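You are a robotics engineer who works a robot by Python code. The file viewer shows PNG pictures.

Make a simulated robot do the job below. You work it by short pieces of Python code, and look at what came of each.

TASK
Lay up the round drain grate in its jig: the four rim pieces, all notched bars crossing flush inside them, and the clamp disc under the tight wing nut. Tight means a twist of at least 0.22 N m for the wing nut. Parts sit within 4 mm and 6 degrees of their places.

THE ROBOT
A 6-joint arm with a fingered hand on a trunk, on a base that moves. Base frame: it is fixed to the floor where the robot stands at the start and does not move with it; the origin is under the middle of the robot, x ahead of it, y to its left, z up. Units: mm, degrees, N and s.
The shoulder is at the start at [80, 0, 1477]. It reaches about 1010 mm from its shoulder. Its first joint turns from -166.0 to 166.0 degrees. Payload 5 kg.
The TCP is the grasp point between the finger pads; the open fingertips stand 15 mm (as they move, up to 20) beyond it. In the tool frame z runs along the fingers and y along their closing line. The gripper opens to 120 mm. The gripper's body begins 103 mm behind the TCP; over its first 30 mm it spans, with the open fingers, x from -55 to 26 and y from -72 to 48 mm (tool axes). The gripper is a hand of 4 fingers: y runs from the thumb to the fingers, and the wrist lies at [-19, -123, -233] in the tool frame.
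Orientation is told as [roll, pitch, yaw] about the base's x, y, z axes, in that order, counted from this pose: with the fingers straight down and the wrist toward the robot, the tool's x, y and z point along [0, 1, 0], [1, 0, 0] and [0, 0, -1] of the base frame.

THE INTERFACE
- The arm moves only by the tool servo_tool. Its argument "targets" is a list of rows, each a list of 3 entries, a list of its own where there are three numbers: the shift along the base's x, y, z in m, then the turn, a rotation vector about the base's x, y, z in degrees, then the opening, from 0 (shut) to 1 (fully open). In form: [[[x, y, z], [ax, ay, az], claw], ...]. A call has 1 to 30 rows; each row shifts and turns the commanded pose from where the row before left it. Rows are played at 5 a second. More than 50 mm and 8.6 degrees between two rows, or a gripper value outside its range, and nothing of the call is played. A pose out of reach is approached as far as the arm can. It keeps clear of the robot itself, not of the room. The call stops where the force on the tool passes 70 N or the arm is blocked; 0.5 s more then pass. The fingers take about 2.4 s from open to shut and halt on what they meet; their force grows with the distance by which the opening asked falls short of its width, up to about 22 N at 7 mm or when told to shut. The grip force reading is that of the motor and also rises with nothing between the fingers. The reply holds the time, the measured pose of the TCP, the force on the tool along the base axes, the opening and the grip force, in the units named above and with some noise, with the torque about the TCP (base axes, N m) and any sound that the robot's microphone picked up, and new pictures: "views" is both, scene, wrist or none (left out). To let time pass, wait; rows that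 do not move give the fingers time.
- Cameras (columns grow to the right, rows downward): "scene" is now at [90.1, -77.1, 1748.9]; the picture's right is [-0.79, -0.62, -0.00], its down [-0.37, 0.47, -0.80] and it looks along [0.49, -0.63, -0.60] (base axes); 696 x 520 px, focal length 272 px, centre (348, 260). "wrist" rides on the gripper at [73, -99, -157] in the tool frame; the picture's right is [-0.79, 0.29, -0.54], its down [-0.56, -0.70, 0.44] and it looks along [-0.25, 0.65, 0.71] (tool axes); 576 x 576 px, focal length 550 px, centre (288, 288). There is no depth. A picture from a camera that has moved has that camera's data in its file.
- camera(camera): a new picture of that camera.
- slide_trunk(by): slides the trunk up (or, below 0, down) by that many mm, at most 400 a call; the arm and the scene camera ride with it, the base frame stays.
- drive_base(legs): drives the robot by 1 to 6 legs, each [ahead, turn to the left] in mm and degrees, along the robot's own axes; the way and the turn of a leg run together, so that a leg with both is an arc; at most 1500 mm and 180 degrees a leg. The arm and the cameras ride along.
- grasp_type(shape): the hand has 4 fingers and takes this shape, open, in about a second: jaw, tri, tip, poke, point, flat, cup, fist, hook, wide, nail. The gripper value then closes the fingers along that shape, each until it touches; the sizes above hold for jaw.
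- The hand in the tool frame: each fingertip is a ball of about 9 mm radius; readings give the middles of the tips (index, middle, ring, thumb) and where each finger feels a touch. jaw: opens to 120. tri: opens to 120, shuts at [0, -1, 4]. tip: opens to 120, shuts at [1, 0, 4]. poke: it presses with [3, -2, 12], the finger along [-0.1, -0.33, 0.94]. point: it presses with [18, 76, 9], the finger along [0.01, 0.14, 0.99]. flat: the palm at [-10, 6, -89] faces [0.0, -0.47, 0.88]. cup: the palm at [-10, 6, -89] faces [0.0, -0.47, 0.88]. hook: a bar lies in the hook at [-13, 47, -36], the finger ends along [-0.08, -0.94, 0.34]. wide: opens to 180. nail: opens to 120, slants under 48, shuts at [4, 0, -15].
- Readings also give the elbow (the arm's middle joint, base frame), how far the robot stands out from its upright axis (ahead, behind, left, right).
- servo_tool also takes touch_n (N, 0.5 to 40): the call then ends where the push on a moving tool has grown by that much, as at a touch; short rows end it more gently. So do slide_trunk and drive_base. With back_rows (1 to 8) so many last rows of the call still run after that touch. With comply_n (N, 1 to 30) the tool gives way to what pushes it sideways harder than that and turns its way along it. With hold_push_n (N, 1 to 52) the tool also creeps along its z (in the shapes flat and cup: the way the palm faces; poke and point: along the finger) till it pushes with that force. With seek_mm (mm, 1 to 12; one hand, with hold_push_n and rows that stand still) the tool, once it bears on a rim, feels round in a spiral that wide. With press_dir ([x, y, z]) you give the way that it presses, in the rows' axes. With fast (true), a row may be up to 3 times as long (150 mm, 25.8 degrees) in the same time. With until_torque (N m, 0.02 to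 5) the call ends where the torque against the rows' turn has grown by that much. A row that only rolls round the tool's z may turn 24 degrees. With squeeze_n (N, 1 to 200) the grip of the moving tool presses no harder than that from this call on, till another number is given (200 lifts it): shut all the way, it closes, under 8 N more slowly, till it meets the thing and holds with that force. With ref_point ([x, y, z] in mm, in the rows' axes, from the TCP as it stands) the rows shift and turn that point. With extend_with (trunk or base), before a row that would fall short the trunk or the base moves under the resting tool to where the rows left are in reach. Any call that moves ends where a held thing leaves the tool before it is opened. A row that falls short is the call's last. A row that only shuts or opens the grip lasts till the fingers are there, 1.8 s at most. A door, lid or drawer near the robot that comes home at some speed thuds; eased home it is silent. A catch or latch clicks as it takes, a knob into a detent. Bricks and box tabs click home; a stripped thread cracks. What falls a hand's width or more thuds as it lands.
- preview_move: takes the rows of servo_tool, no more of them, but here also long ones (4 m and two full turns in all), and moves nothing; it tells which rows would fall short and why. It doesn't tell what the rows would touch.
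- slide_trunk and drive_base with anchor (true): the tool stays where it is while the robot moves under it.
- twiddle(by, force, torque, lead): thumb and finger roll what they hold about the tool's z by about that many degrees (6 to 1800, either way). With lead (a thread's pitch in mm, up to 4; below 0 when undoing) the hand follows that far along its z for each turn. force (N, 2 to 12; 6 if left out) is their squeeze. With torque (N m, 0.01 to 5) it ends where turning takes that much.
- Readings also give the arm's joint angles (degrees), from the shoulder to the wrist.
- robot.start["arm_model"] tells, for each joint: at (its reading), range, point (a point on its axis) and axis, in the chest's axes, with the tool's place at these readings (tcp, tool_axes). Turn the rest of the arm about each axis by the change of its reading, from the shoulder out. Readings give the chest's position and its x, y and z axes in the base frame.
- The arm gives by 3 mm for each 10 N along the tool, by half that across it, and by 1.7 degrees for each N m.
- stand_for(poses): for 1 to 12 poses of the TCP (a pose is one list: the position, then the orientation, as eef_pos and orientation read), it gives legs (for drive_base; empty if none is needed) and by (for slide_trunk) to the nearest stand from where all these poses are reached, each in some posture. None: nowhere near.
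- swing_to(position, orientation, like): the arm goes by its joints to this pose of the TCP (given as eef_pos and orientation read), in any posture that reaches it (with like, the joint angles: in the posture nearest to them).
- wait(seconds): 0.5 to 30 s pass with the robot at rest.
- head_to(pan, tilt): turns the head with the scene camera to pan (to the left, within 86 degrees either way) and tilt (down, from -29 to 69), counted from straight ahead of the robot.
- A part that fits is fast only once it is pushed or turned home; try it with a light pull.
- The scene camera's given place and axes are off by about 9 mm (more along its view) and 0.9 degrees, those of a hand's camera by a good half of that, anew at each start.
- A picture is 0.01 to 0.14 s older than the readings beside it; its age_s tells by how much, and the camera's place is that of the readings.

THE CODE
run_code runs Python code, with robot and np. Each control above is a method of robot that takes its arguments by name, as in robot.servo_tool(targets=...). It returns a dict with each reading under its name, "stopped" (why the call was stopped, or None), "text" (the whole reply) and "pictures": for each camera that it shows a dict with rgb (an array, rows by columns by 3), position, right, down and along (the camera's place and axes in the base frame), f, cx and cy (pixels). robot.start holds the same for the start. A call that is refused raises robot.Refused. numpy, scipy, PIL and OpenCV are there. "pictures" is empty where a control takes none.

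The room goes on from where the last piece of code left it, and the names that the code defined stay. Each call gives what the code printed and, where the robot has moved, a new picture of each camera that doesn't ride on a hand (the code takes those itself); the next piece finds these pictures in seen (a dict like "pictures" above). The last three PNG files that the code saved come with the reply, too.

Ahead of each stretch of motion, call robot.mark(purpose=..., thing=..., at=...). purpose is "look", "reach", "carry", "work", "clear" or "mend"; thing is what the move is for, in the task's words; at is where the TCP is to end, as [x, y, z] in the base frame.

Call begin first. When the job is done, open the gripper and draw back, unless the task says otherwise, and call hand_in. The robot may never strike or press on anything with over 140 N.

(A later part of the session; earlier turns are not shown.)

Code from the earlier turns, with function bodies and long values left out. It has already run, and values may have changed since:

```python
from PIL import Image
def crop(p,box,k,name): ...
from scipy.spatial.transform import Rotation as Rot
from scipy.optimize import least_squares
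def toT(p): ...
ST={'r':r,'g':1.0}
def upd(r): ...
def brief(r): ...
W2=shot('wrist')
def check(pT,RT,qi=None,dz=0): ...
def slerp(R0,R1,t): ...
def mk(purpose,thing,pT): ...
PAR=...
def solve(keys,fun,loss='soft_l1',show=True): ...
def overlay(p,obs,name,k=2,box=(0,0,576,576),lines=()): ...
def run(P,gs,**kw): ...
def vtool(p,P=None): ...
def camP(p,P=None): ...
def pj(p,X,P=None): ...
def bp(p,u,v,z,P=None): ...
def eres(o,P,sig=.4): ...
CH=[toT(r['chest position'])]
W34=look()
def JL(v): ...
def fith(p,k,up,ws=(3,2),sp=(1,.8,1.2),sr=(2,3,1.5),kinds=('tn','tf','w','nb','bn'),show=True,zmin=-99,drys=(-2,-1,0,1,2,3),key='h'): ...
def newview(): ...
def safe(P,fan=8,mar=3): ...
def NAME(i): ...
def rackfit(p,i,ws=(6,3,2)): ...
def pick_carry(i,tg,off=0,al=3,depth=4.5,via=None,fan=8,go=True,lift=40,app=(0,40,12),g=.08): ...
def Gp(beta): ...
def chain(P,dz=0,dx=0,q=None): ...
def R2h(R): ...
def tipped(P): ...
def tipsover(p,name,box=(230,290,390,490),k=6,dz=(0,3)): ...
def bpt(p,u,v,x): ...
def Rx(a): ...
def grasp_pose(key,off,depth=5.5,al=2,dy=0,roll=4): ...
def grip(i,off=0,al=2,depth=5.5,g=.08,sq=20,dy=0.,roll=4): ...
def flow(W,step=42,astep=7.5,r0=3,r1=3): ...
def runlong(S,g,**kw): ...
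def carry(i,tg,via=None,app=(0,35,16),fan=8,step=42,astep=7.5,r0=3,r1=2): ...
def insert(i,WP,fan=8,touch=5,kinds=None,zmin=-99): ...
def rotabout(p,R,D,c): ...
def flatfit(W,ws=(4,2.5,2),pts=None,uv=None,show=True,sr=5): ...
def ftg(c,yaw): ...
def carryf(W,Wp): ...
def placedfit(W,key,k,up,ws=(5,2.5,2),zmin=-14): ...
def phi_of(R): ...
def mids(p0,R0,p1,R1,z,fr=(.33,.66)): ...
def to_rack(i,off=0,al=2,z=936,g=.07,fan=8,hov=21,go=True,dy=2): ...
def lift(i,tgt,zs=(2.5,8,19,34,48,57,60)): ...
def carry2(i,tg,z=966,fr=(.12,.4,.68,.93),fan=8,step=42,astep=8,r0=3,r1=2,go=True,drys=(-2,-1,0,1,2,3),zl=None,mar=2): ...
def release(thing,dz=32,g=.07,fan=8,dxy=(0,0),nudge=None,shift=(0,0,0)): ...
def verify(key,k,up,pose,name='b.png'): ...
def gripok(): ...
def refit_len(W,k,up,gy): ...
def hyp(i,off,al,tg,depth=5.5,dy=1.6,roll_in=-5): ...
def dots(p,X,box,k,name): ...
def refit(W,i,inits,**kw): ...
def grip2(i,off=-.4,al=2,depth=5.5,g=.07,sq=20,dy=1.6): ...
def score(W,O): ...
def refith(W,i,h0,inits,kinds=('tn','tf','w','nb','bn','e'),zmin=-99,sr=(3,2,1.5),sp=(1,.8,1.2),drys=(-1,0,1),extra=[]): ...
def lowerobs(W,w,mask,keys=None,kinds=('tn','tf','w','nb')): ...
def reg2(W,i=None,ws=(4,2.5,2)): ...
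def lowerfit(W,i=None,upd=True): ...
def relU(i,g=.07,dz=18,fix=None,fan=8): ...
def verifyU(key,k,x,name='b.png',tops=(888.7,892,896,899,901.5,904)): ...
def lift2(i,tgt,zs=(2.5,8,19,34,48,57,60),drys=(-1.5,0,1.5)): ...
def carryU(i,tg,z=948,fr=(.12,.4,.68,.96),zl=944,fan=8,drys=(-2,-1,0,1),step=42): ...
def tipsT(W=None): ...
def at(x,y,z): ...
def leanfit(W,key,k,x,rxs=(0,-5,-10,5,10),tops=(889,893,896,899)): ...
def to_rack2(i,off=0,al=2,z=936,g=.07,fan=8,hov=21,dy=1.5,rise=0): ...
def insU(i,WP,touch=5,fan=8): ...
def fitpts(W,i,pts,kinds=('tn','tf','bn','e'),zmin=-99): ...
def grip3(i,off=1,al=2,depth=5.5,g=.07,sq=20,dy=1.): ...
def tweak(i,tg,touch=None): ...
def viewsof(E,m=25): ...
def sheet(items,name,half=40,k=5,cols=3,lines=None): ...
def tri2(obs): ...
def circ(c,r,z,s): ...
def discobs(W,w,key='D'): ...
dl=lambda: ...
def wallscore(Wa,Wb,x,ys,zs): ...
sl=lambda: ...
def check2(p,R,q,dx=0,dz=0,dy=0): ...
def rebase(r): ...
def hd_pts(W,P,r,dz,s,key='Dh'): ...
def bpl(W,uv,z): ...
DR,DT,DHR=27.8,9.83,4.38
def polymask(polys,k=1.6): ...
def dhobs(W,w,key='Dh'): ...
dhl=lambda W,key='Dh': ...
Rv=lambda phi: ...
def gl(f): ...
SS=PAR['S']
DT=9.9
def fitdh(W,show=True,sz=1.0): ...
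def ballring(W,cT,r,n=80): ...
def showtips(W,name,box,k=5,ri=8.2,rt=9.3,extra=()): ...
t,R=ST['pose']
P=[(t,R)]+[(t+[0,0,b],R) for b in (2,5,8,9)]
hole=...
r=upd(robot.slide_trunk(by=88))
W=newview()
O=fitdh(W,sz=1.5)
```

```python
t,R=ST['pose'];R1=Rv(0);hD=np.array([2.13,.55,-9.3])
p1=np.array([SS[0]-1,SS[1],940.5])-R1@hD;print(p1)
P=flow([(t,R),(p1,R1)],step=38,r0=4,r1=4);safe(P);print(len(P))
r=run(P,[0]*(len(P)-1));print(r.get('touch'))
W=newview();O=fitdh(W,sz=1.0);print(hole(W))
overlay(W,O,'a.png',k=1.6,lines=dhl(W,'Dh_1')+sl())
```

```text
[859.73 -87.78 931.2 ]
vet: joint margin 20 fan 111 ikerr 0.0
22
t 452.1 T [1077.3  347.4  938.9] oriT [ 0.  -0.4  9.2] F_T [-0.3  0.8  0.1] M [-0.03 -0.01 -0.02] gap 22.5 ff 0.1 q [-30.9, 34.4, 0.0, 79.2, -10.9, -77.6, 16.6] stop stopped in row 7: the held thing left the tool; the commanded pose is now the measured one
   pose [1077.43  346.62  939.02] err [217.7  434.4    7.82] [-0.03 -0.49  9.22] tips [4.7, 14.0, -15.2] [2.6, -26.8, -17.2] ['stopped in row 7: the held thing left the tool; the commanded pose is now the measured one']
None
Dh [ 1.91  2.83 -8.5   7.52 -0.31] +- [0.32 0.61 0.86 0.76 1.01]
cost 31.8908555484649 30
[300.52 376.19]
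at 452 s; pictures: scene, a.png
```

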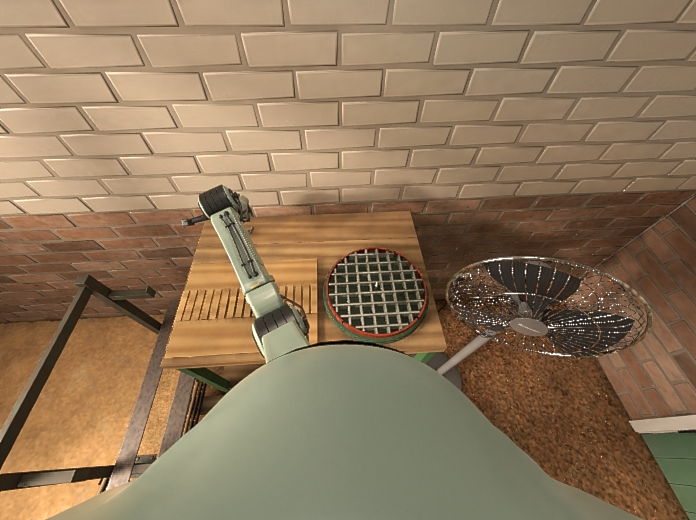

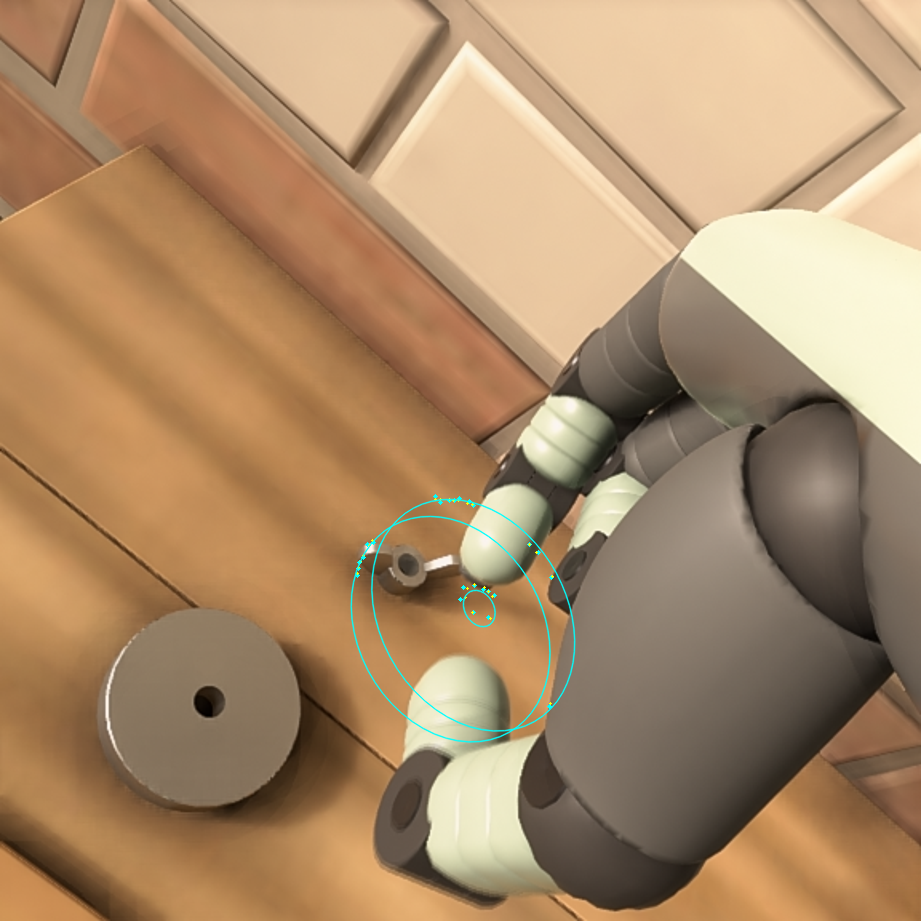

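```python
W=newview();Wfall=W
c=bp(W,208/1.6,702/1.6,858.9);print(c)
PAR['D'][:2]=c[:2];HM=~polymask([[(455,560),(478,460),(560,290),(800,180),(921,230),(921,921),(360,921),(365,790),(405,660),(450,600)]])
d0=PAR['D'].copy()
for w in (3,2):
    O=discobs(W,w);solve(['D'],lambda P:[eres(o,P) for o in O]+[(P['D']-d0)/[5,5,.3,.1,.2,.1]],show=w<3)
print('nut hub top',bp(W,407/1.6,565/1.6,859.3))
crop(W,(0,440,200,576),5,'a.png')
# stored views showing the rack's far right corner
cand=[]
for n in range(90,178):
    V=globals().get('W%d'%n)
    if V is None: continue
    Rc,oc=camP(V);X=np.array([1010,109,859.]);z=((X-oc)@Rc)[2];uv=pj(V,X)
    if z>0 and 10<uv[0]<566 and 10<uv[1]<566 and (uv[0]<260 or uv[1]<140): cand.append((n,np.round(uv),round(z)))
print(cand)
print(ST['r']['text'])
```

```text
[1058.35  375.26  858.9 ]
D [1058.41  375.41  858.8    27.73    9.99    4.44] +- [0.15 0.08 0.31 0.07 0.19 0.07]
cost 6.405697188548768 82
nut hub top [1139.94  348.03  859.3 ]
[]
clock: 452.1
eef_pos: [901.3, -684.8, 938.9]
orientation: [0.0, -0.4, -45.9]
contact_force: [0.5, 0.7, 0.1]
moment: [-0.03, 0.02, -0.02]
finger_gap: 22.5
finger_force: 0.1
shape: nail
fingertips: [[4.7, 14.0, -15.2], [-10.9, -4.7, -56.2], [-32.8, -7.9, -66.2], [2.6, -26.8, -17.2]]
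joint angles: [-30.9, 34.4, 0.0, 79.2, -10.9, -77.6, 16.6]
elbow: [512.9, -454.1, 1072.5]
joints allow a turn about the tool's z of: [80.0, -90.0]
trunk travel left (down, up): [-665.0, 175.0]
robot x, y, heading: [236.8, -259.3, -59.5]
stands out: [768.0, 296.0, 414.0, 338.0]
chest position: [242.1, -262.2, 1386.0]
chest axes: [[0.5127, -0.8586, -0.0012], [0.8586, 0.5127, -0.0023], [0.0026, 0.0001, 1.0]]
head pan, tilt: [0.0, 55.0]
stops so far: 1
stopped in row 7: the held thing left the tool; the commanded pose is now the measured one
at 453 s; pictures: a.png
```

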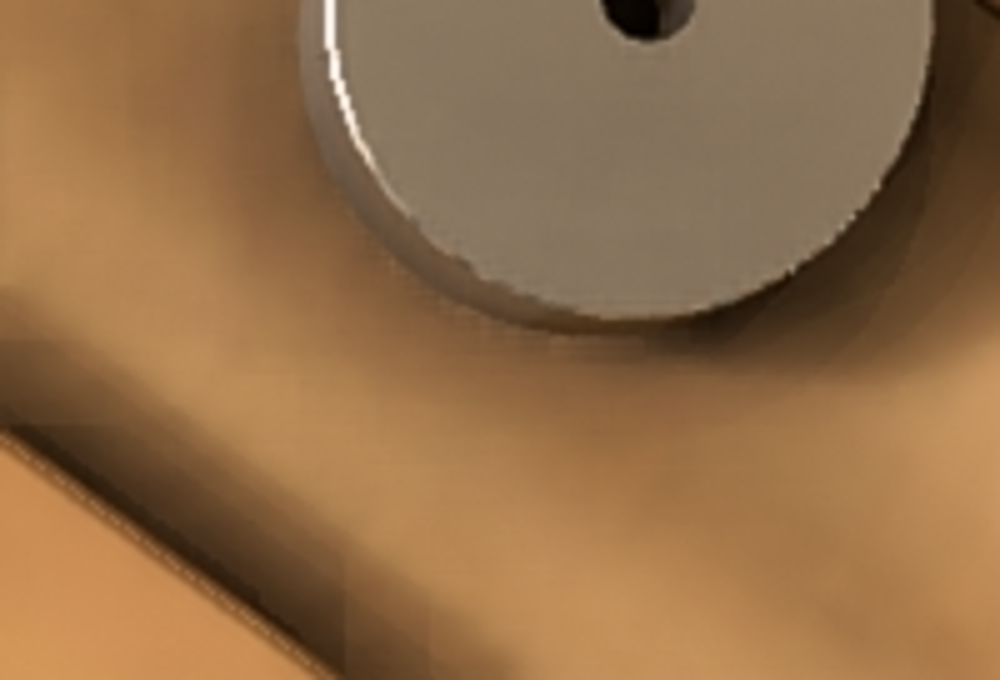

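```python
print([np.round(bp(W,u,v,859.2),1) for u,v in ((1,527),(66,575))])
cand=[]
for n in list(range(0,179)):
    V=globals().get('W%d'%n)
    if not isinstance(V,dict) or 'tp' not in V or V['f']<400: continue
    Rc,oc=camP(V);X=np.array([1003,109,859.]);z=((X-oc)@Rc)[2];uv=pj(V,X)
    if z>0 and 5<uv[0]<571 and 5<uv[1]<571: cand.append((n,tuple(np.round(uv).astype(int)),round(z)))
print(cand)
sc=robot.camera(camera='scene')['pictures']['scene']
crop(sc,(160,200,440,380),5,'a.png')
print('scene nut',pj(sc,np.array([1140,348,858.])),'stud',pj(sc,PAR['S']),'corner',pj(sc,np.array([1003,109,859.])))
```

```text
[array([1001.7,  394.4,  859.2]), array([1001.4,  363.6,  859.2])]
[(0, (np.int64(422), np.int64(157)), 771), (2, (np.int64(155), np.int64(110)), 540), (22, (np.int64(434), np.int64(469)), 317), (23, (np.int64(453), np.int64(463)), 310), (24, (np.int64(454), np.int64(464)), 310), (29, (np.int64(477), np.int64(519)), 406), (34, (np.int64(211), np.int64(91)), 443), (40, (np.int64(455), np.int64(337)), 421), (41, (np.int64(468), np.int64(324)), 409), (62, (np.int64(435), np.int64(399)), 370), (63, (np.int64(476), np.int64(387)), 344), (76, (np.int64(528), np.int64(340)), 538), (77, (np.int64(375), np.int64(521)), 562), (78, (np.int64(391), np.int64(527)), 542), (79, (np.int64(387), np.int64(537)), 538), (93, (np.int64(439), np.int64(447)), 339), (94, (np.int64(468), np.int64(438)), 322), (95, (np.int64(427), np.int64(454)), 342), (105, (np.int64(442), np.int64(358)), 392), (106, (np.int64(473), np.int64(347)), 371), (107, (np.int64(439), np.int64(368)), 388), (145, (np.int64(74), np.int64(7)), 338)]
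scene nut [251.49 233.96] stud [379.73 284.11] corner [316.35 260.41]
at 453 s; pictures: a.png
```

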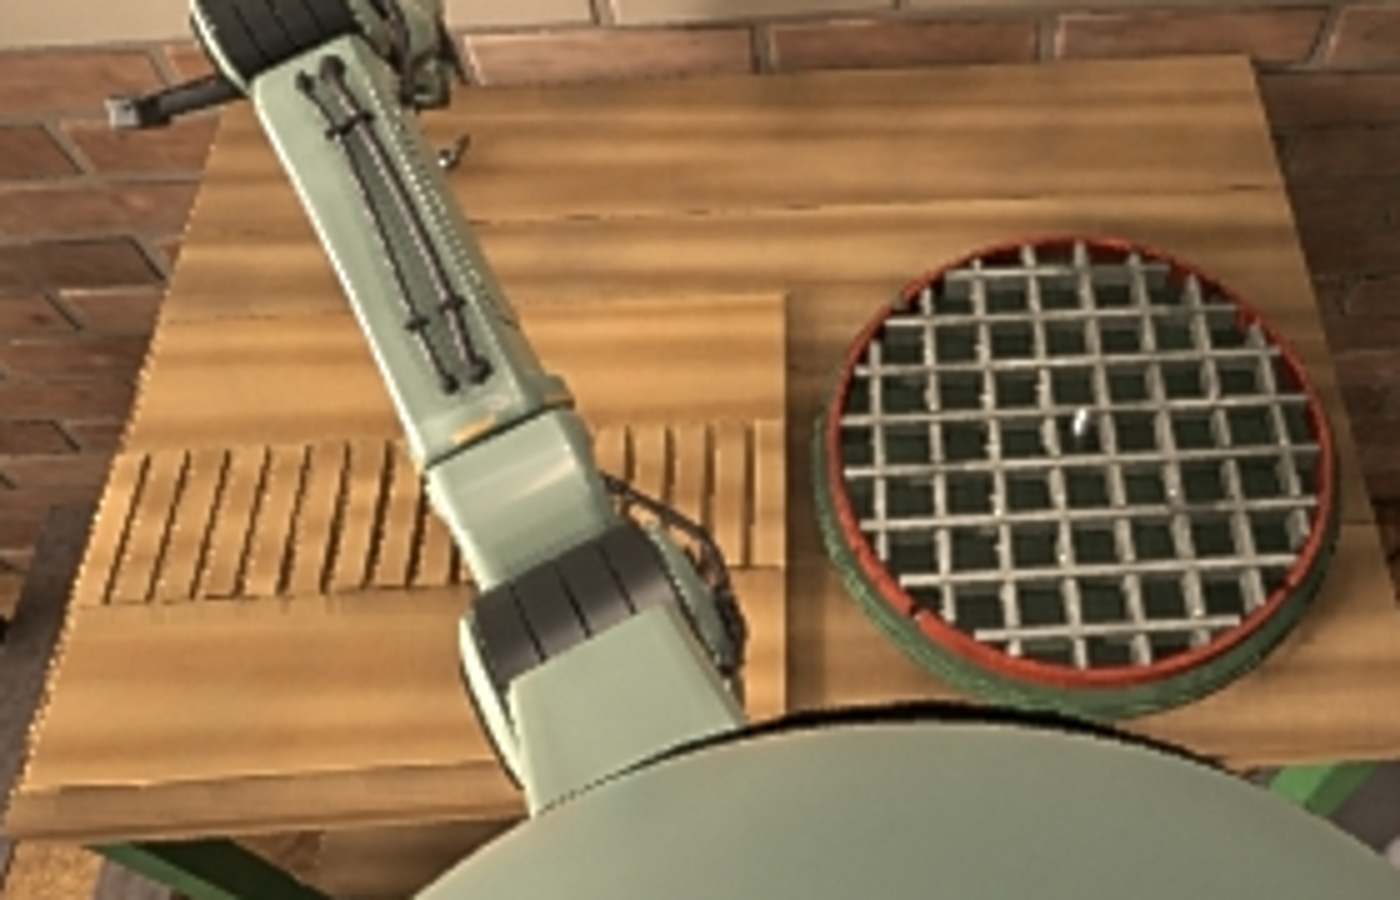

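```python
ims=[]
for n in (2,34,145,0):
    V=globals()['W%d'%n];X=np.array([1000,103,859.]);uv=pj(V,X).astype(int);h=50
    box=(uv[0]-h,max(uv[1]-h,0),uv[0]+h,max(uv[1]-h,0)+2*h)
    L=[np.array([[960,103,859.],[1000,103,859],[1000,143,859]]),np.array([[1000,103,859.],[1000,103,849]])]
    overlay(V,[],'t.png',k=6,box=box,lines=L);ims.append(np.array(Image.open('t.png')))
Image.fromarray(np.vstack([np.hstack(ims[:2]),np.hstack(ims[2:])])).save('a.png')
Image.fromarray(W147['rgb']).resize((921,921)).save('b.png')
```

```text
at 453 s; pictures: t.png, a.png, b.png
```

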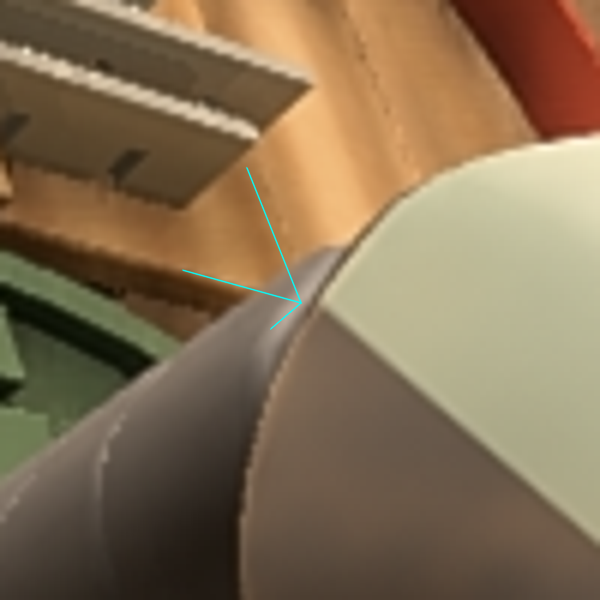

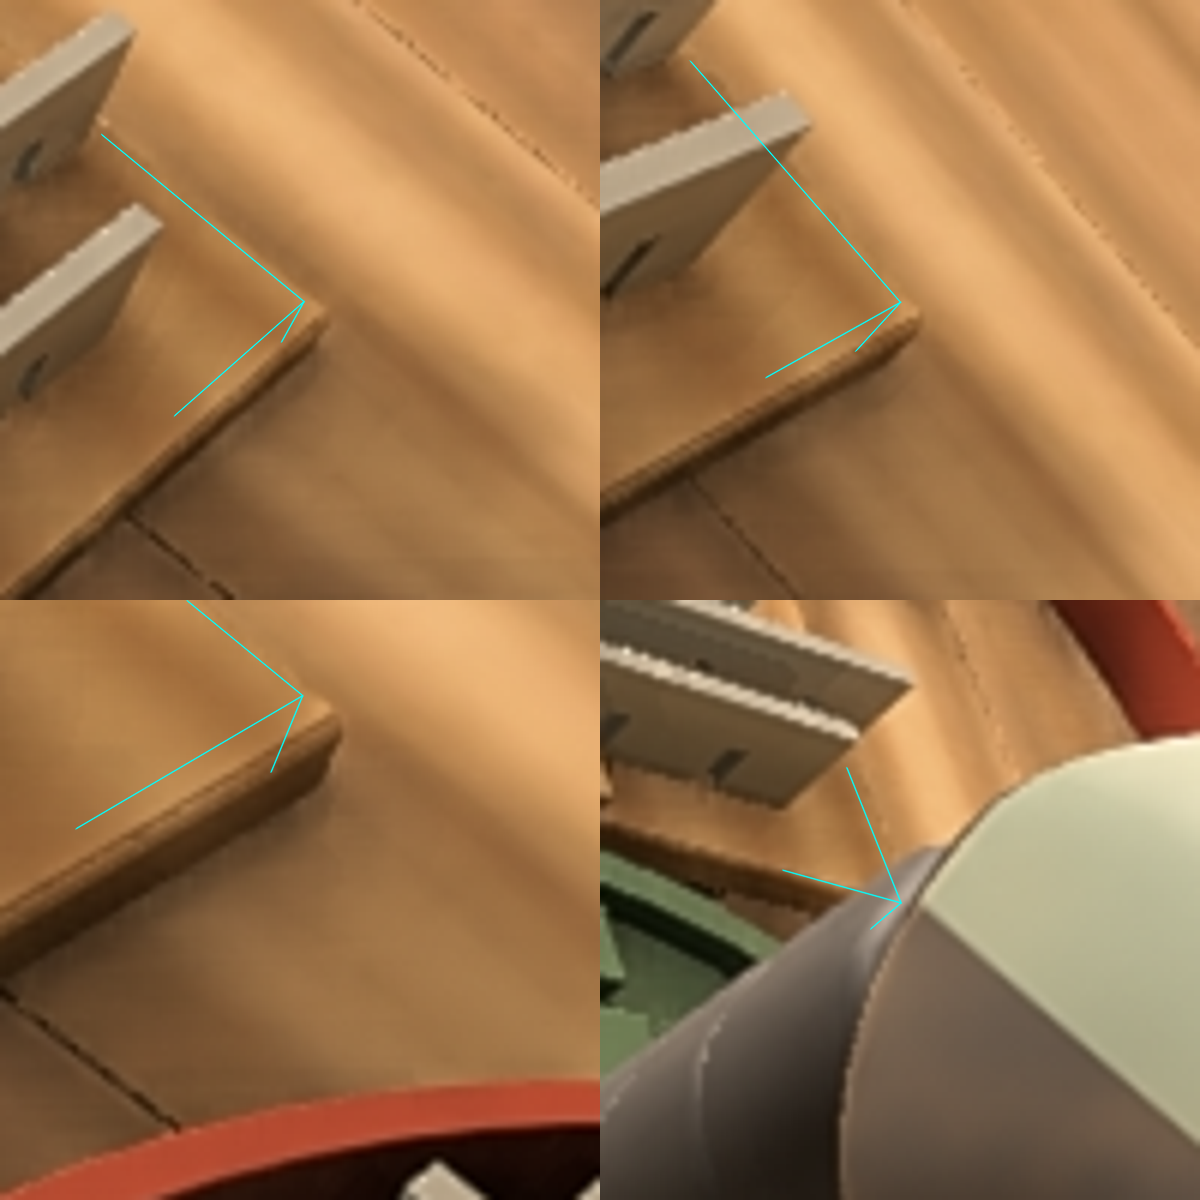

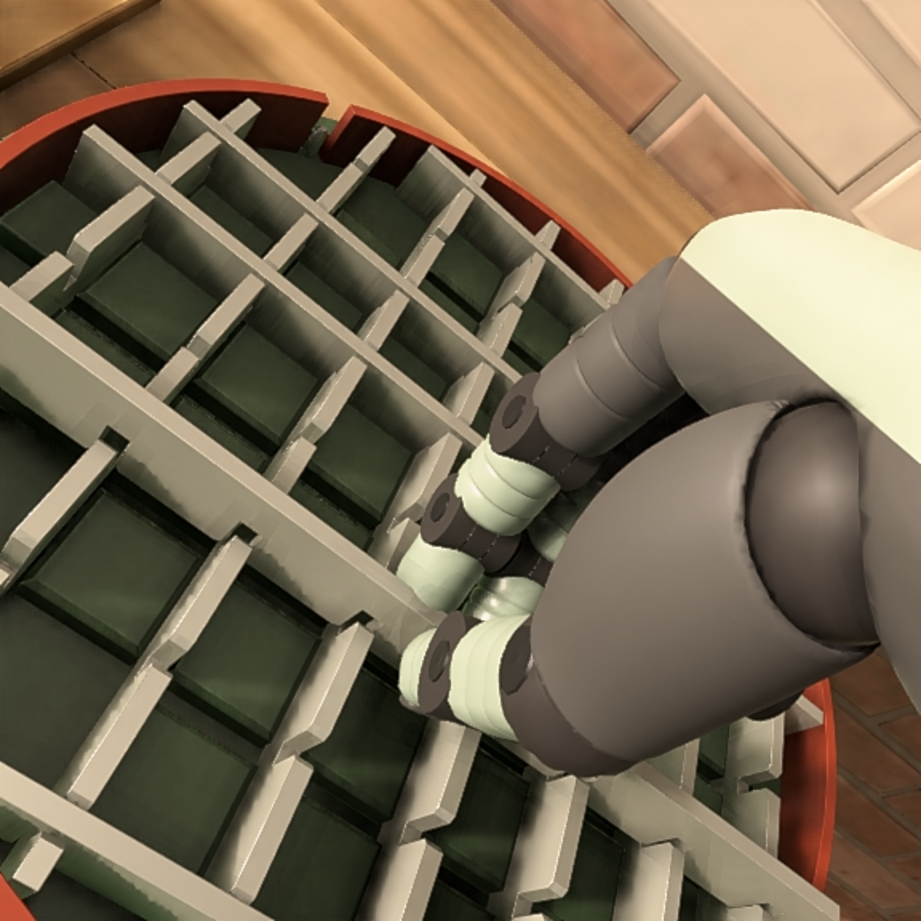

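```python
def cropuv(V,x,y,X=np.array([1000,103,859.]),h=50):
    uv=pj(V,X).astype(int);return np.array([uv[0]-h+x/6,max(uv[1]-h,0)+y/6])
obs=[(W2,cropuv(W2,328,322)),(W34,cropuv(W34,320,317)),(W145,cropuv(W145,340,122))]
sol=least_squares(lambda X:np.concatenate([pj(V,X)-uv for V,uv in obs]+[[(X[2]-858.5)/1]]),[1000,100,859]);print(sol.x,np.round(sol.fun,1))
CORN=sol.x+[-1.4,0,0]
D=PAR['D'];t,R=ST['pose']
R1=Rv(55)@Rx(-.5)
p1=np.array([D[0],D[1],858.9])-R1@np.array([1.5,.3,-8]);p1[2]=864
mk('mend','clamp disc',[p1[0],p1[1],849])
P=flow([(t,R),(p1+[0,0,10],R1),(p1,R1)],step=30,r0=2,r1=3);safe(P);n=len(P)-1;print(n)
for ph,pp in ((55,[975,335,860]),(42,[989,108,860]),(38,[989,108,872]),(38,[989,108,910]),(0,[861,-86,945])):
    print(ph,np.round(check(np.array(pp,float),Rv(ph))[2:4]))
r=run(P,list(np.minimum(.47,.075*np.arange(1,n+1))))
W=newview();print(tipsT(),ST['r']['fingertips'],ST['r'].get('touch'))
showtips(W,'a.png',(0,0,576,576),k=1.6,ri=8.5,rt=10.4,extra=dl())
```

```text
[1001.13   99.23  858.63] [-0.4 -1.1  0.3  1.2 -0.1 -0.1  0.1]
vet: joint margin 37 fan 346 ikerr 0.0
9
55 [ 37. 334.]
42 [ 31. 218.]
38 [ 30. 223.]
38 [ 25. 226.]
0 [ 18. 118.]
t 455.0 T [1059.7  373.9  865.8] oriT [ 0.2 -0.5 55.1] F_T [ 0.3  0.4 -0.1] M [0.02 0.02 0.02] gap 55.3 ff 0.1 q [-25.0, 36.2, 0.0, 63.3, 21.5, -68.5, -36.4] stop None
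   pose [1059.58  373.33  866.13] err [ 0.07 -1.03  2.13] [0.08 0.08 0.05] tips [1.7, 37.0, -8.2] [0.1, -38.2, -10.6] []
[[1079.35  404.56  874.67]
 [1066.14  363.51  920.88]
 [1081.7   347.51  932.2 ]
 [1037.57  341.99  876.39]] [[1.7, 37.0, -8.2], [-10.9, -3.8, -54.8], [-32.8, -7.9, -66.2], [0.1, -38.2, -10.6]] None
at 455 s; pictures: scene, a.png
```

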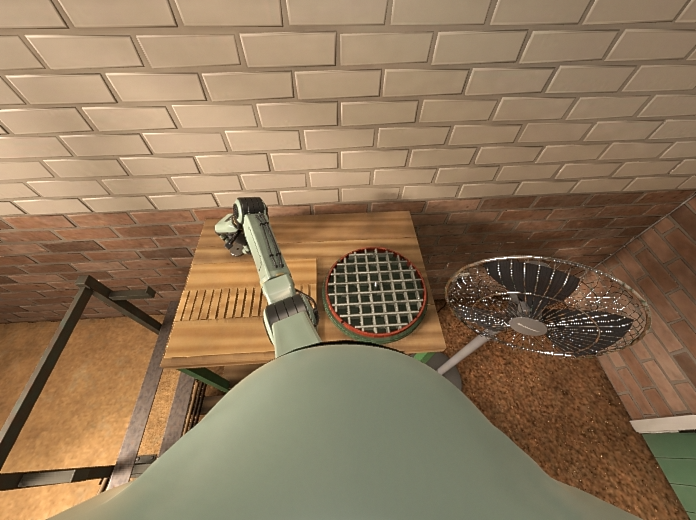

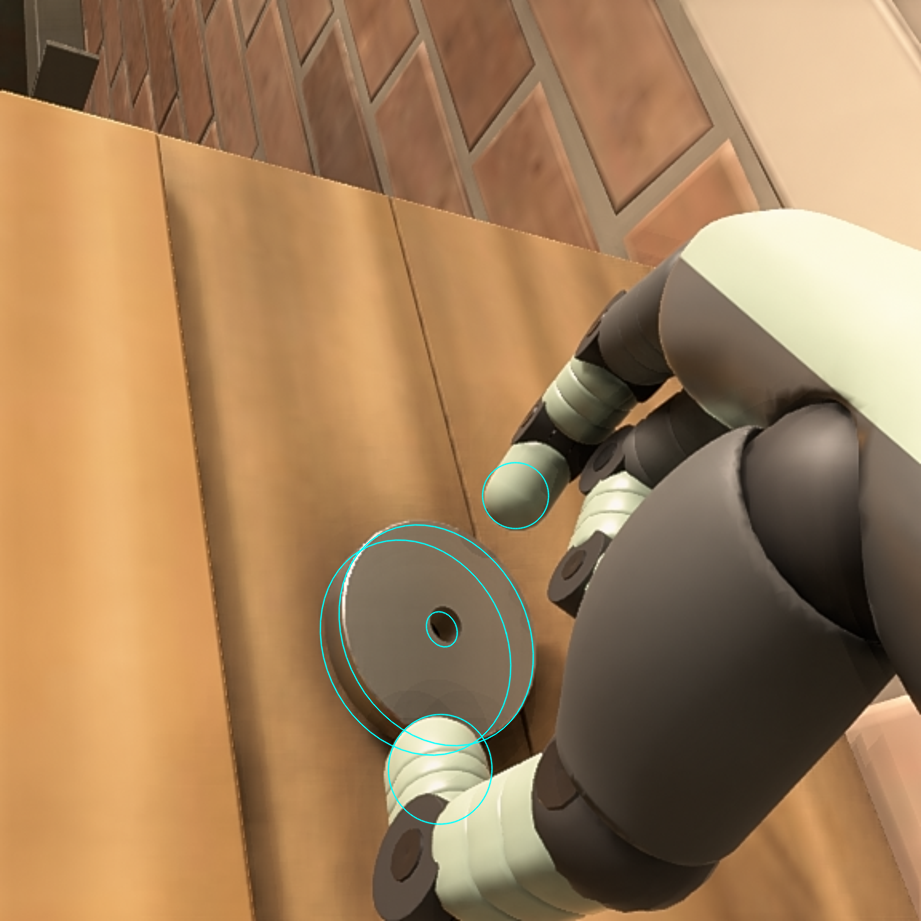

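```python
HM=~polymask([[(470,540),(470,470),(560,290),(800,180),(921,230),(921,921),(360,921),(378,750),(405,712),(450,708),(500,745),(552,745),(552,560)]])
d0=PAR['D'].copy()
for w in (3,2):
    O=discobs(W,w);solve(['D'],lambda P:[eres(o,P) for o in O]+[(P['D']-d0)/[5,5,.3,.1,.2,.1]],show=w<3)
t,R=ST['pose'];D=PAR['D']
R2=Rv(55)@Rx(-.5)
p1=np.array([D[0],D[1],858.9])-R2@np.array([1.3,.3,-8]);p1[2]=853.5;print(t,p1)
P=[(t,R),(np.r_[p1[:2],863],R2),(np.r_[p1[:2],859],R2),(np.r_[p1[:2],855.5],R2),(p1,R2)]+[(p1,R2)]*3+[(p1-[0,0,z],R2) for z in (1.2,2.4,2.4,2.4,2.4,2.4)]
r=run(P,[.47]*7+[.44]*6,hold_push_n=9,squeeze_n=22)
W=newview();print(tipsT(),ST['r']['fingertips'],ST['r'].get('touch'))
HMd=~polymask([[(478,535),(478,470),(560,290),(800,180),(921,230),(921,921),(360,921),(380,740),(408,695),(455,692),(503,738),(552,738),(555,620),(560,545)]])
PAR['Dh']=np.array([1.3,.3,-9,0,0]);O=fitdh(W,sz=3)
overlay(W,O,'a.png',k=4,box=(205,270,380,480),lines=dhl(W))
```

```text
D [1059.88  376.46  858.85   27.76   10.02    4.44] +- [0.22 0.11 0.28 0.07 0.17 0.06]
cost 4.272638301801786 73
[1059.58  373.33  866.13] [1060.81  375.52  853.5 ]
t 458.1 T [1062.1  376.4  850.6] oriT [-0.  -0.8 55. ] F_T [-1.8 -1.   8.1] M [-0.05  0.03  0.04] gap 54.0 ff 4.2 q [-25.2, 36.7, 0.0, 59.5, 22.1, -65.2, -37.5] stop None
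   pose [1062.12  376.64  850.54] err [ 1.32  1.12 -0.56] [ 0.29 -0.16 -0.02] tips [1.2, 34.6, -9.5] [1.5, -36.1, -11.5] ['mean force: [-1.04, -0.13, 8.2]', 'touch: [[2.5, 29.2, -4.7], -, -, [-0.7, -30.6, -4.6]]']
[[1080.92  405.55  860.54]
 [1068.92  366.41  917.97]
 [1085.29  351.59  927.92]
 [1040.09  347.8   861.51]] [[1.2, 34.6, -9.5], [-11.4, -3.5, -67.5], [-33.3, -6.1, -77.5], [1.5, -36.1, -11.5]] [[2.5, 29.2, -4.7], None, None, [-0.7, -30.6, -4.6]]
Dh [ 1.52 -0.31 -9.1   1.33  0.11] +- [0.21 0.33 0.52 0.54 0.64]
cost 6.17051696808732 71
at 458 s; pictures: scene, a.png
```

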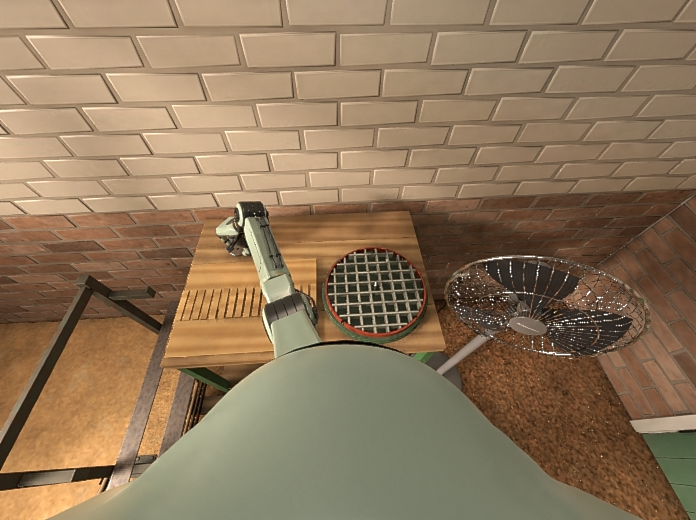

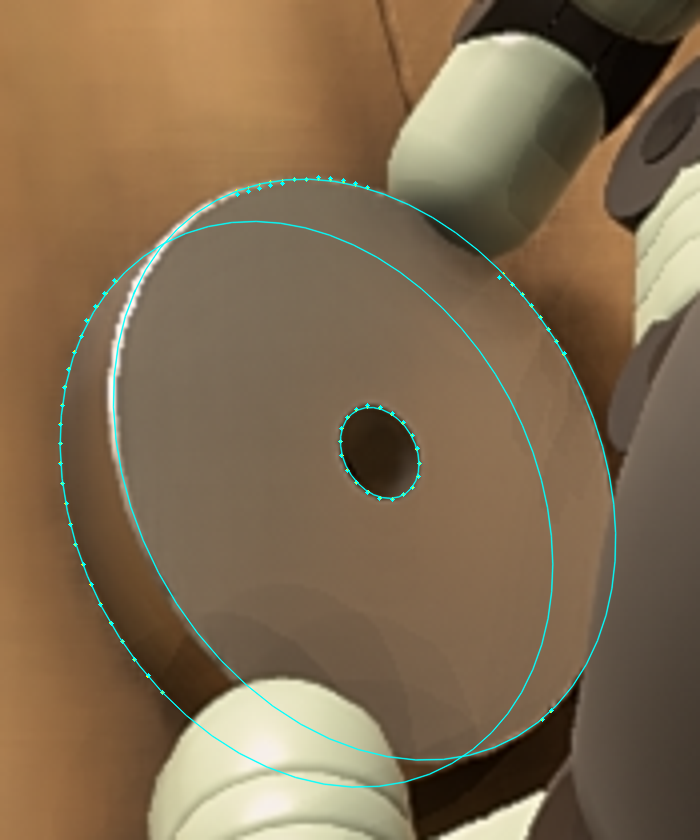

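```python
P=[ST['pose']]*8
r=run(P,[0]*7,hold_push_n=8,squeeze_n=22)
print(r.get('touch'),r['fingertips'])
t,R=ST['pose']
mk('carry','clamp disc',[989,110,860])
P=[(t,R)]+[(t+[0,0,b],R) for b in (2,5,8.5,12,15,17.5,19)]
r=run(P,[0]*7)
print(r.get('touch'),r['fingertips'])
W=newview();O=fitdh(W,sz=1.5);print(hole(W));PAR['Dh_1']=PAR['Dh'].copy()
print('disc bottom z',hd_pts(W,PAR,DR,DT,np.linspace(0,6.28,8))[:,2].round(1))
overlay(W,O,'a.png',k=1.6,lines=dhl(W))
```

```text
t 460.0 T [1062.6  376.8  849.6] oriT [ 0.1 -1.1 54.8] F_T [ 2.7 -0.   7.8] M [ 0.17 -0.08 -0.04] gap 52.8 ff 21.6 q [-25.2, 36.5, 0.0, 59.5, 22.3, -64.7, -37.7] stop None
   pose [1062.59  377.1   849.  ] err [ 0.47  0.46 -1.54] [ 0.27 -0.16 -0.11] tips [1.7, 33.8, -9.8] [1.6, -34.0, -12.3] ['mean force: [0.37, -0.69, 7.31]', 'touch: [[1.7, 29.8, -8.2], -, -, [3.5, -27.3, -11.1]]']
[[1.7, 29.8, -8.2], None, None, [3.5, -27.3, -11.1]] [[1.7, 33.8, -9.8], [-10.5, -1.8, -69.2], [-33.3, -5.1, -78.2], [1.6, -34.0, -12.3]]
t 461.8 T [1061.1  374.   863.3] oriT [ 0.  -0.6 55. ] F_T [ 0.6  0.9 -2.4] M [0.03 0.03 0.  ] gap 53.2 ff 22.0 q [-25.2, 36.6, 0.0, 62.1, 21.5, -67.6, -36.4] stop None
   pose [1061.29  374.88  863.3 ] err [-1.3  -2.22 -4.7 ] [-0.48  0.28  0.1 ] tips [1.7, 33.8, -9.8] [2.4, -34.2, -11.5] ['touch: [[0.7, 28.0, -8.8], -, -, [2.6, -27.1, -11.5]]']
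[[0.7, 28.0, -8.8], None, None, [2.6, -27.1, -11.5]] [[1.7, 33.8, -9.8], [-10.5, -1.8, -69.2], [-33.3, -5.1, -78.2], [2.4, -34.2, -11.5]]
Dh [ 2.36  0.38 -9.54  2.23  0.11] +- [0.2  0.34 0.51 0.52 0.57]
cost 4.768999593703488 69
[299.39 380.03]
disc bottom z [863.  862.4 862.2 862.5 863.2 863.7 863.6 863. ]
at 462 s; pictures: scene, a.png
```

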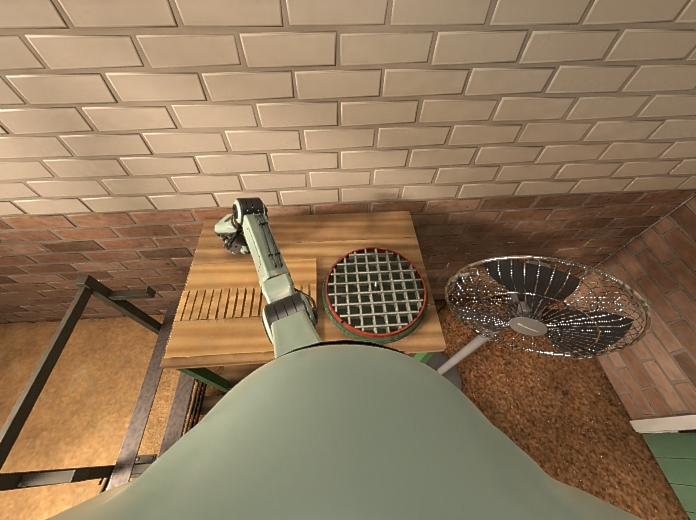

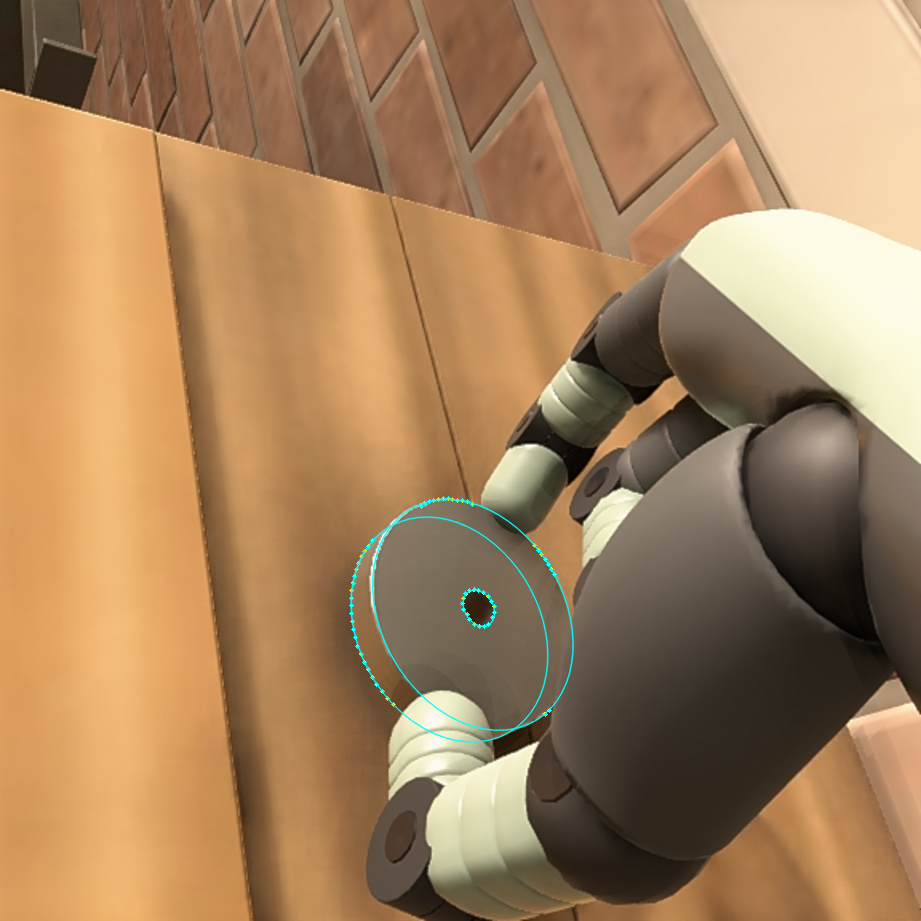

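```python
print('far edge now',[np.round(bp(W,u/1.6,v/1.6,859),1) for u,v in ((160,140),(205,520),(250,910))])
t,R=ST['pose']
pa=np.array([1045,368,865.]);pb=np.array([983,335,863.5])
P=flow([(t,R),(pa,R),(pb,R)],step=9,r0=3,r1=1);safe(P);print(len(P))
r=run(P,[0]*(len(P)-1));print(r.get('touch'))
if r['stopped'] is None:
    t,R=ST['pose'];R4=Rv(42)@Rx(-.6)
    P=flow([(t,R),(np.array([981,322,859.5]),R),(np.array([984,135,859.5]),R4)],step=19,astep=3,r0=4,r1=2);safe(P);print(len(P))
    r=run(P,[0]*(len(P)-1),hold_push_n=1.5);print(r.get('touch'))
W=newview();O=fitdh(W,sz=1.5);print(hole(W))
C3=lambda:[np.array([CORN+[-60,.4,0],CORN,CORN+[.4,60,0]])]
overlay(W,O,'a.png',k=1.6,lines=dhl(W)+C3())
```

```text
far edge now [array([1004.5,  514.4,  859. ]), array([1003.2,  404.2,  859. ]), array([1002.1,  327.2,  859. ])]
vet: joint margin 38 fan 331 ikerr 0.0
13
t 464.5 T [982.  335.2 862.2] oriT [ 0.  -0.7 55. ] F_T [ 0.5 -0.3 -2.2] M [ 0.01 -0.03  0.03] gap 53.2 ff 21.6 q [-24.2, 22.7, 0.0, 85.6, 20.9, -76.7, -33.8] stop None
   pose [982.41 335.51 862.93] err [-0.59  0.51 -0.57] [ 0.04 -0.11 -0.01] tips [1.7, 33.8, -9.8] [2.4, -34.2, -11.5] ['touch: [[0.3, 27.0, -9.0], -, -, [3.0, -27.2, -9.4]]']
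[[0.3, 27.0, -9.0], None, None, [3.0, -27.2, -9.4]]
vet: joint margin 32 fan 234 ikerr 0.0
15
t 467.8 T [983.8 135.1 865.6] oriT [ 0.1 -0.7 42.1] F_T [-0.3  0.7  1.2] M [-0.09  0.04 -0.04] gap 51.8 ff 22.3 q [-3.6, 15.3, 0.0, 97.1, 24.7, -83.6, -39.0] stop None
   pose [984.05 135.22 865.31] err [0.05 0.22 5.81] [0.11 0.06 0.22] tips [2.5, 30.9, -11.8] [2.6, -33.8, -12.4] ['touch: [[0.8, 25.8, -10.9], -, -, [5.0, -29.1, -2.4]]']
[[0.8, 25.8, -10.9], None, None, [5.0, -29.1, -2.4]]
Dh [ 1.93  0.67 -8.21  2.99  3.85] +- [0.26 0.49 0.74 0.68 0.65]
cost 17.78391403369439 60
[298.51 381.16]
at 468 s; pictures: scene, a.png
```

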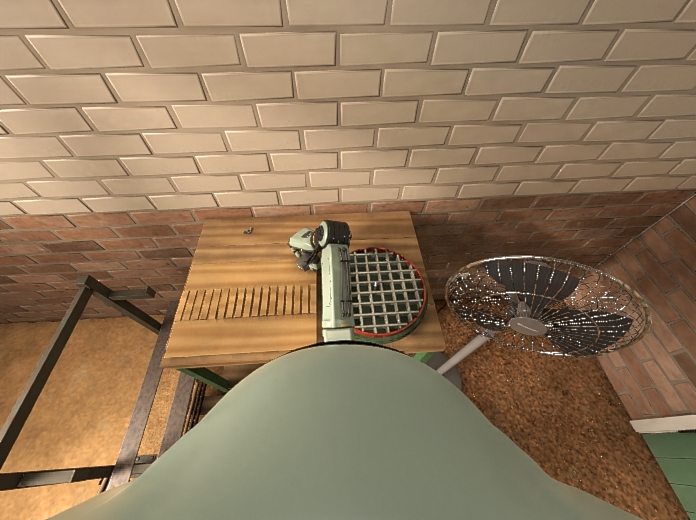

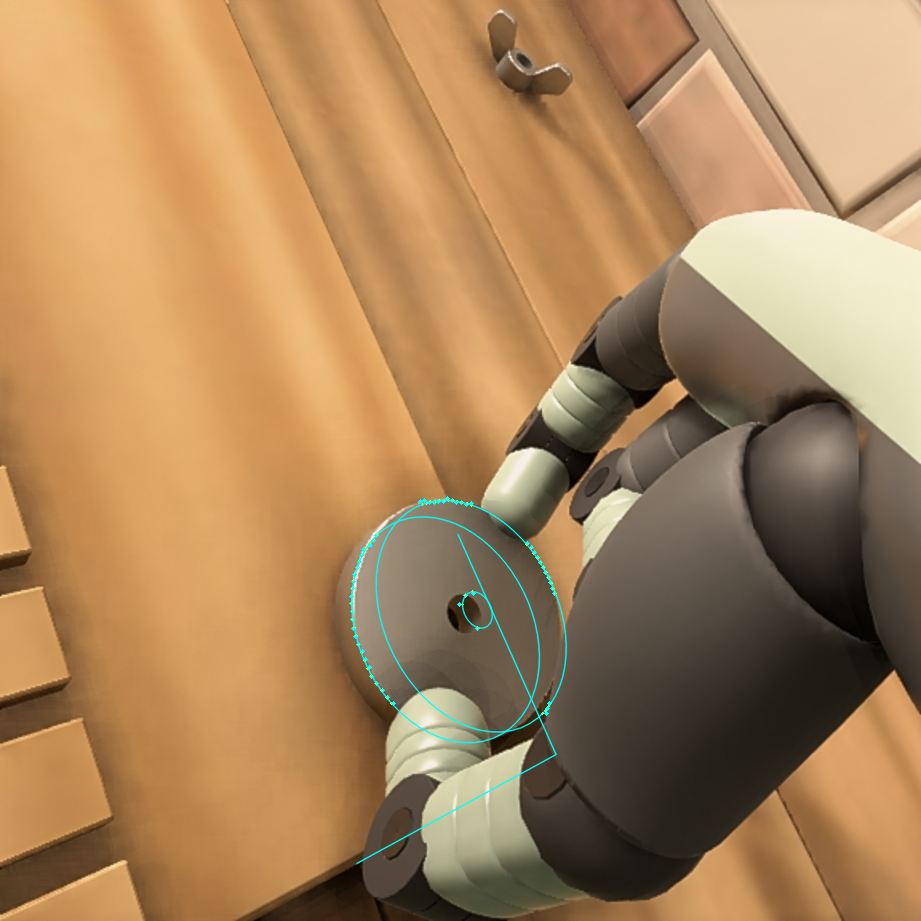

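```python
Wsl=W
best=None
for z0,rx in ((-6,-5),(-6,-8),(-5,0),(-8,-3)):
    t,R=vtool(W);c=bp(W,465/1.6,612/1.6,t[2]-z0);PAR['Dh']=np.r_[R.T@(c-t),rx,0]
    h0=PAR['Dh'].copy()
    for w in (4,3,2):
        O=dhobs(W,w);rr=solve(['Dh'],lambda P:[eres(o,P) for o in O]+[(P['Dh']-h0)/[8,8,4,10,10]],show=False)
    n=sum(len(o['s']) for o in O);print(PAR['Dh'],round(rr.cost,1),n)
    if best is None or rr.cost/n<best[0]: best=(rr.cost/n,PAR['Dh'].copy(),O)
PAR['Dh']=best[1];O=best[2]
print('disc bottom',hd_pts(W,PAR,DR,DT,np.linspace(0,6.28,9)).round(1))
overlay(W,O,'a.png',k=5,box=(195,270,380,480),lines=dhl(W))
print('right edge',bp(W,245/1.6,919/1.6,859),bp(W,360/1.6,857/1.6,859),'far',bp(W,440/1.6,487/1.6,859),bp(W,300/1.6,168/1.6,859))
```

```text
[ 4.52 -1.79 -7.45 -5.52  0.32] 7.3 72
[ 4.52 -1.79 -7.45 -5.53  0.33] 7.4 72
[ 4.52 -1.78 -7.45 -5.5   0.31] 7.6 72
[ 4.53 -1.8  -7.48 -5.49  0.34] 7.3 72
disc bottom [[ 961.7  158.6  863.2]
 [ 981.6  165.7  865.2]
 [1000.8  156.6  865.9]
 [1008.1  136.7  864.9]
 [ 999.1  117.5  862.7]
 [ 979.1  110.4  860.7]
 [ 959.9  119.4  860. ]
 [ 952.7  139.4  861. ]
 [ 961.6  158.6  863.1]]
right edge [915.18 100.68 859.  ] [940.84 100.46 859.  ] far [1000.91  172.88  859.  ] [1002.52  280.25  859.  ]
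at 468 s; pictures: a.png
```

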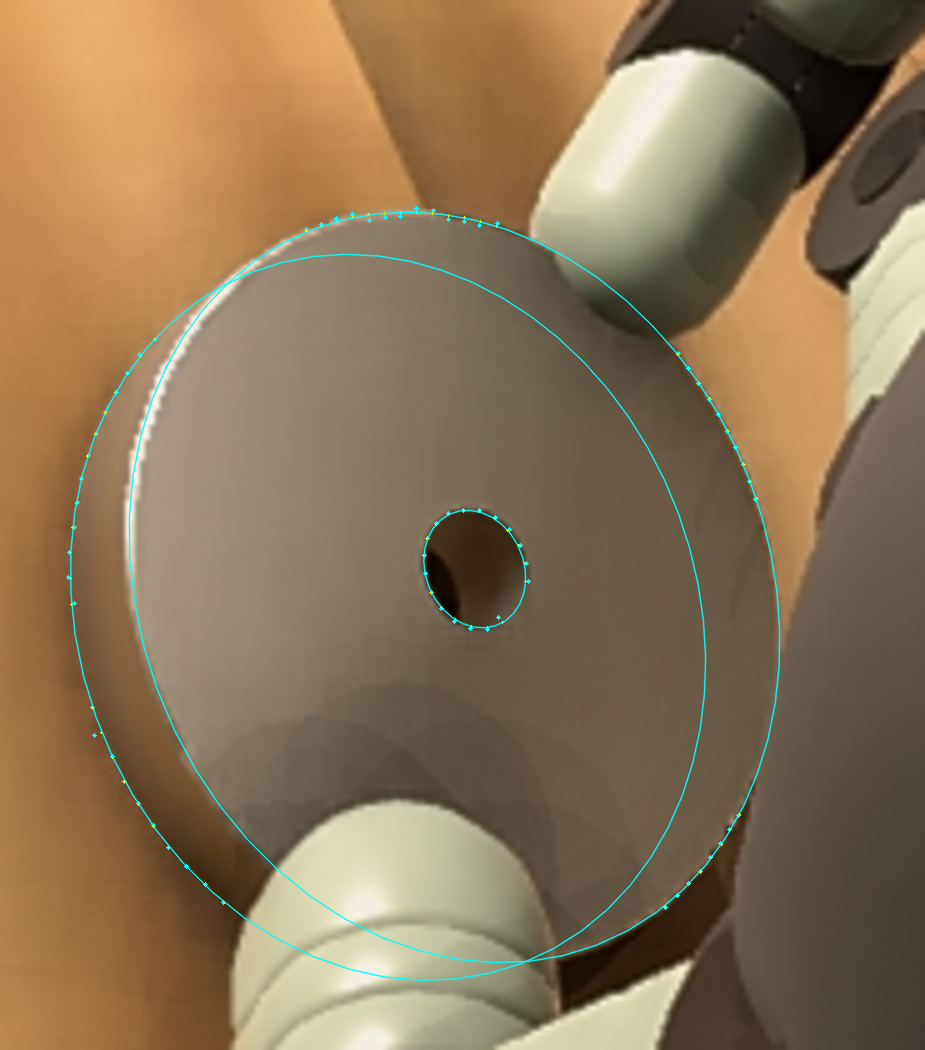

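```python
t,R=vtool(W);CORN=np.array([1000.2,100.0,859.])
h=PAR['Dh'];Rd=R@Rot.from_rotvec([h[3],h[4],0],degrees=True).as_matrix()
nz=Rd[:,2];ax=np.cross(nz,[0,0,-1]);Dr=Rot.from_rotvec(ax/np.linalg.norm(ax)*np.arcsin(np.linalg.norm(ax))).as_matrix()
pts=hd_pts(W,PAR,DR,DT,np.linspace(0,6.28,73));piv=pts[pts[:,2].argmin()]
t1=piv+Dr@(t-piv);Rf=Dr@R;cb=piv+Dr@(hd_pts(W,PAR,0,DT,[0])[0]-piv)
goal=CORN[:2]+[-11,11];sh=np.r_[goal-cb[:2],0];print(piv,t1,cb,sh)
P=[(t,R),(t+(t1-t)*.4+sh*.03,slerp(R,Rf,.4)),(t+(t1-t)*.85+sh*.1,slerp(R,Rf,.85)),(t1+sh*.25,Rf),(t1+sh*.47,Rf),(t1+sh*.7,Rf),(t1+sh*.9,Rf),(t1+sh,Rf)]
r=run(P,[0]*7);print(r.get('touch'))
W=newview();O=fitdh(W,sz=1.5);print(hole(W))
print('disc bottom',hd_pts(W,PAR,DR,DT,np.linspace(0,6.28,5)).round(1),hd_pts(W,PAR,0,0,[0]))
overlay(W,O,'a.png',k=1.6,lines=dhl(W)+C3())
```

```text
[961.63 117.73 859.96] [984.34 135.52 862.27] [980.46 138.18 859.96] [  8.74 -27.18   0.  ]
t 469.5 T [994.2 107.4 862.2] oriT [-0.3  5.6 41.8] F_T [0.2 1.3 2.3] M [-0.06  0.08 -0.01] gap 52.3 ff 22.1 q [-2.7, 19.3, 0.0, 92.8, 20.7, -88.2, -39.4] stop None
   pose [993.74 107.7  862.5 ] err [ 0.66 -0.64  0.24] [-0.02  0.17 -0.42] tips [2.5, 30.9, -11.8] [2.6, -33.8, -12.4] ['touch: [[2.2, 25.1, -11.2], -, -, [4.4, -28.9, -1.6]]']
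[[2.2, 25.1, -11.2], None, None, [4.4, -28.9, -1.6]]
Dh [ 4.65 -2.41 -7.47 -6.72  2.46] +- [0.16 0.27 0.42 0.53 0.63]
cost 3.8006250876388235 85
[289.31 384.91]
disc bottom [[ 970.8  131.2  861.3]
 [1010.   129.   860.8]
 [1007.8   89.8  859.2]
 [ 968.5   92.   859.7]
 [ 970.7  131.2  861.3]] [[989.37 110.08 870.16]]
at 470 s; pictures: scene, a.png
```

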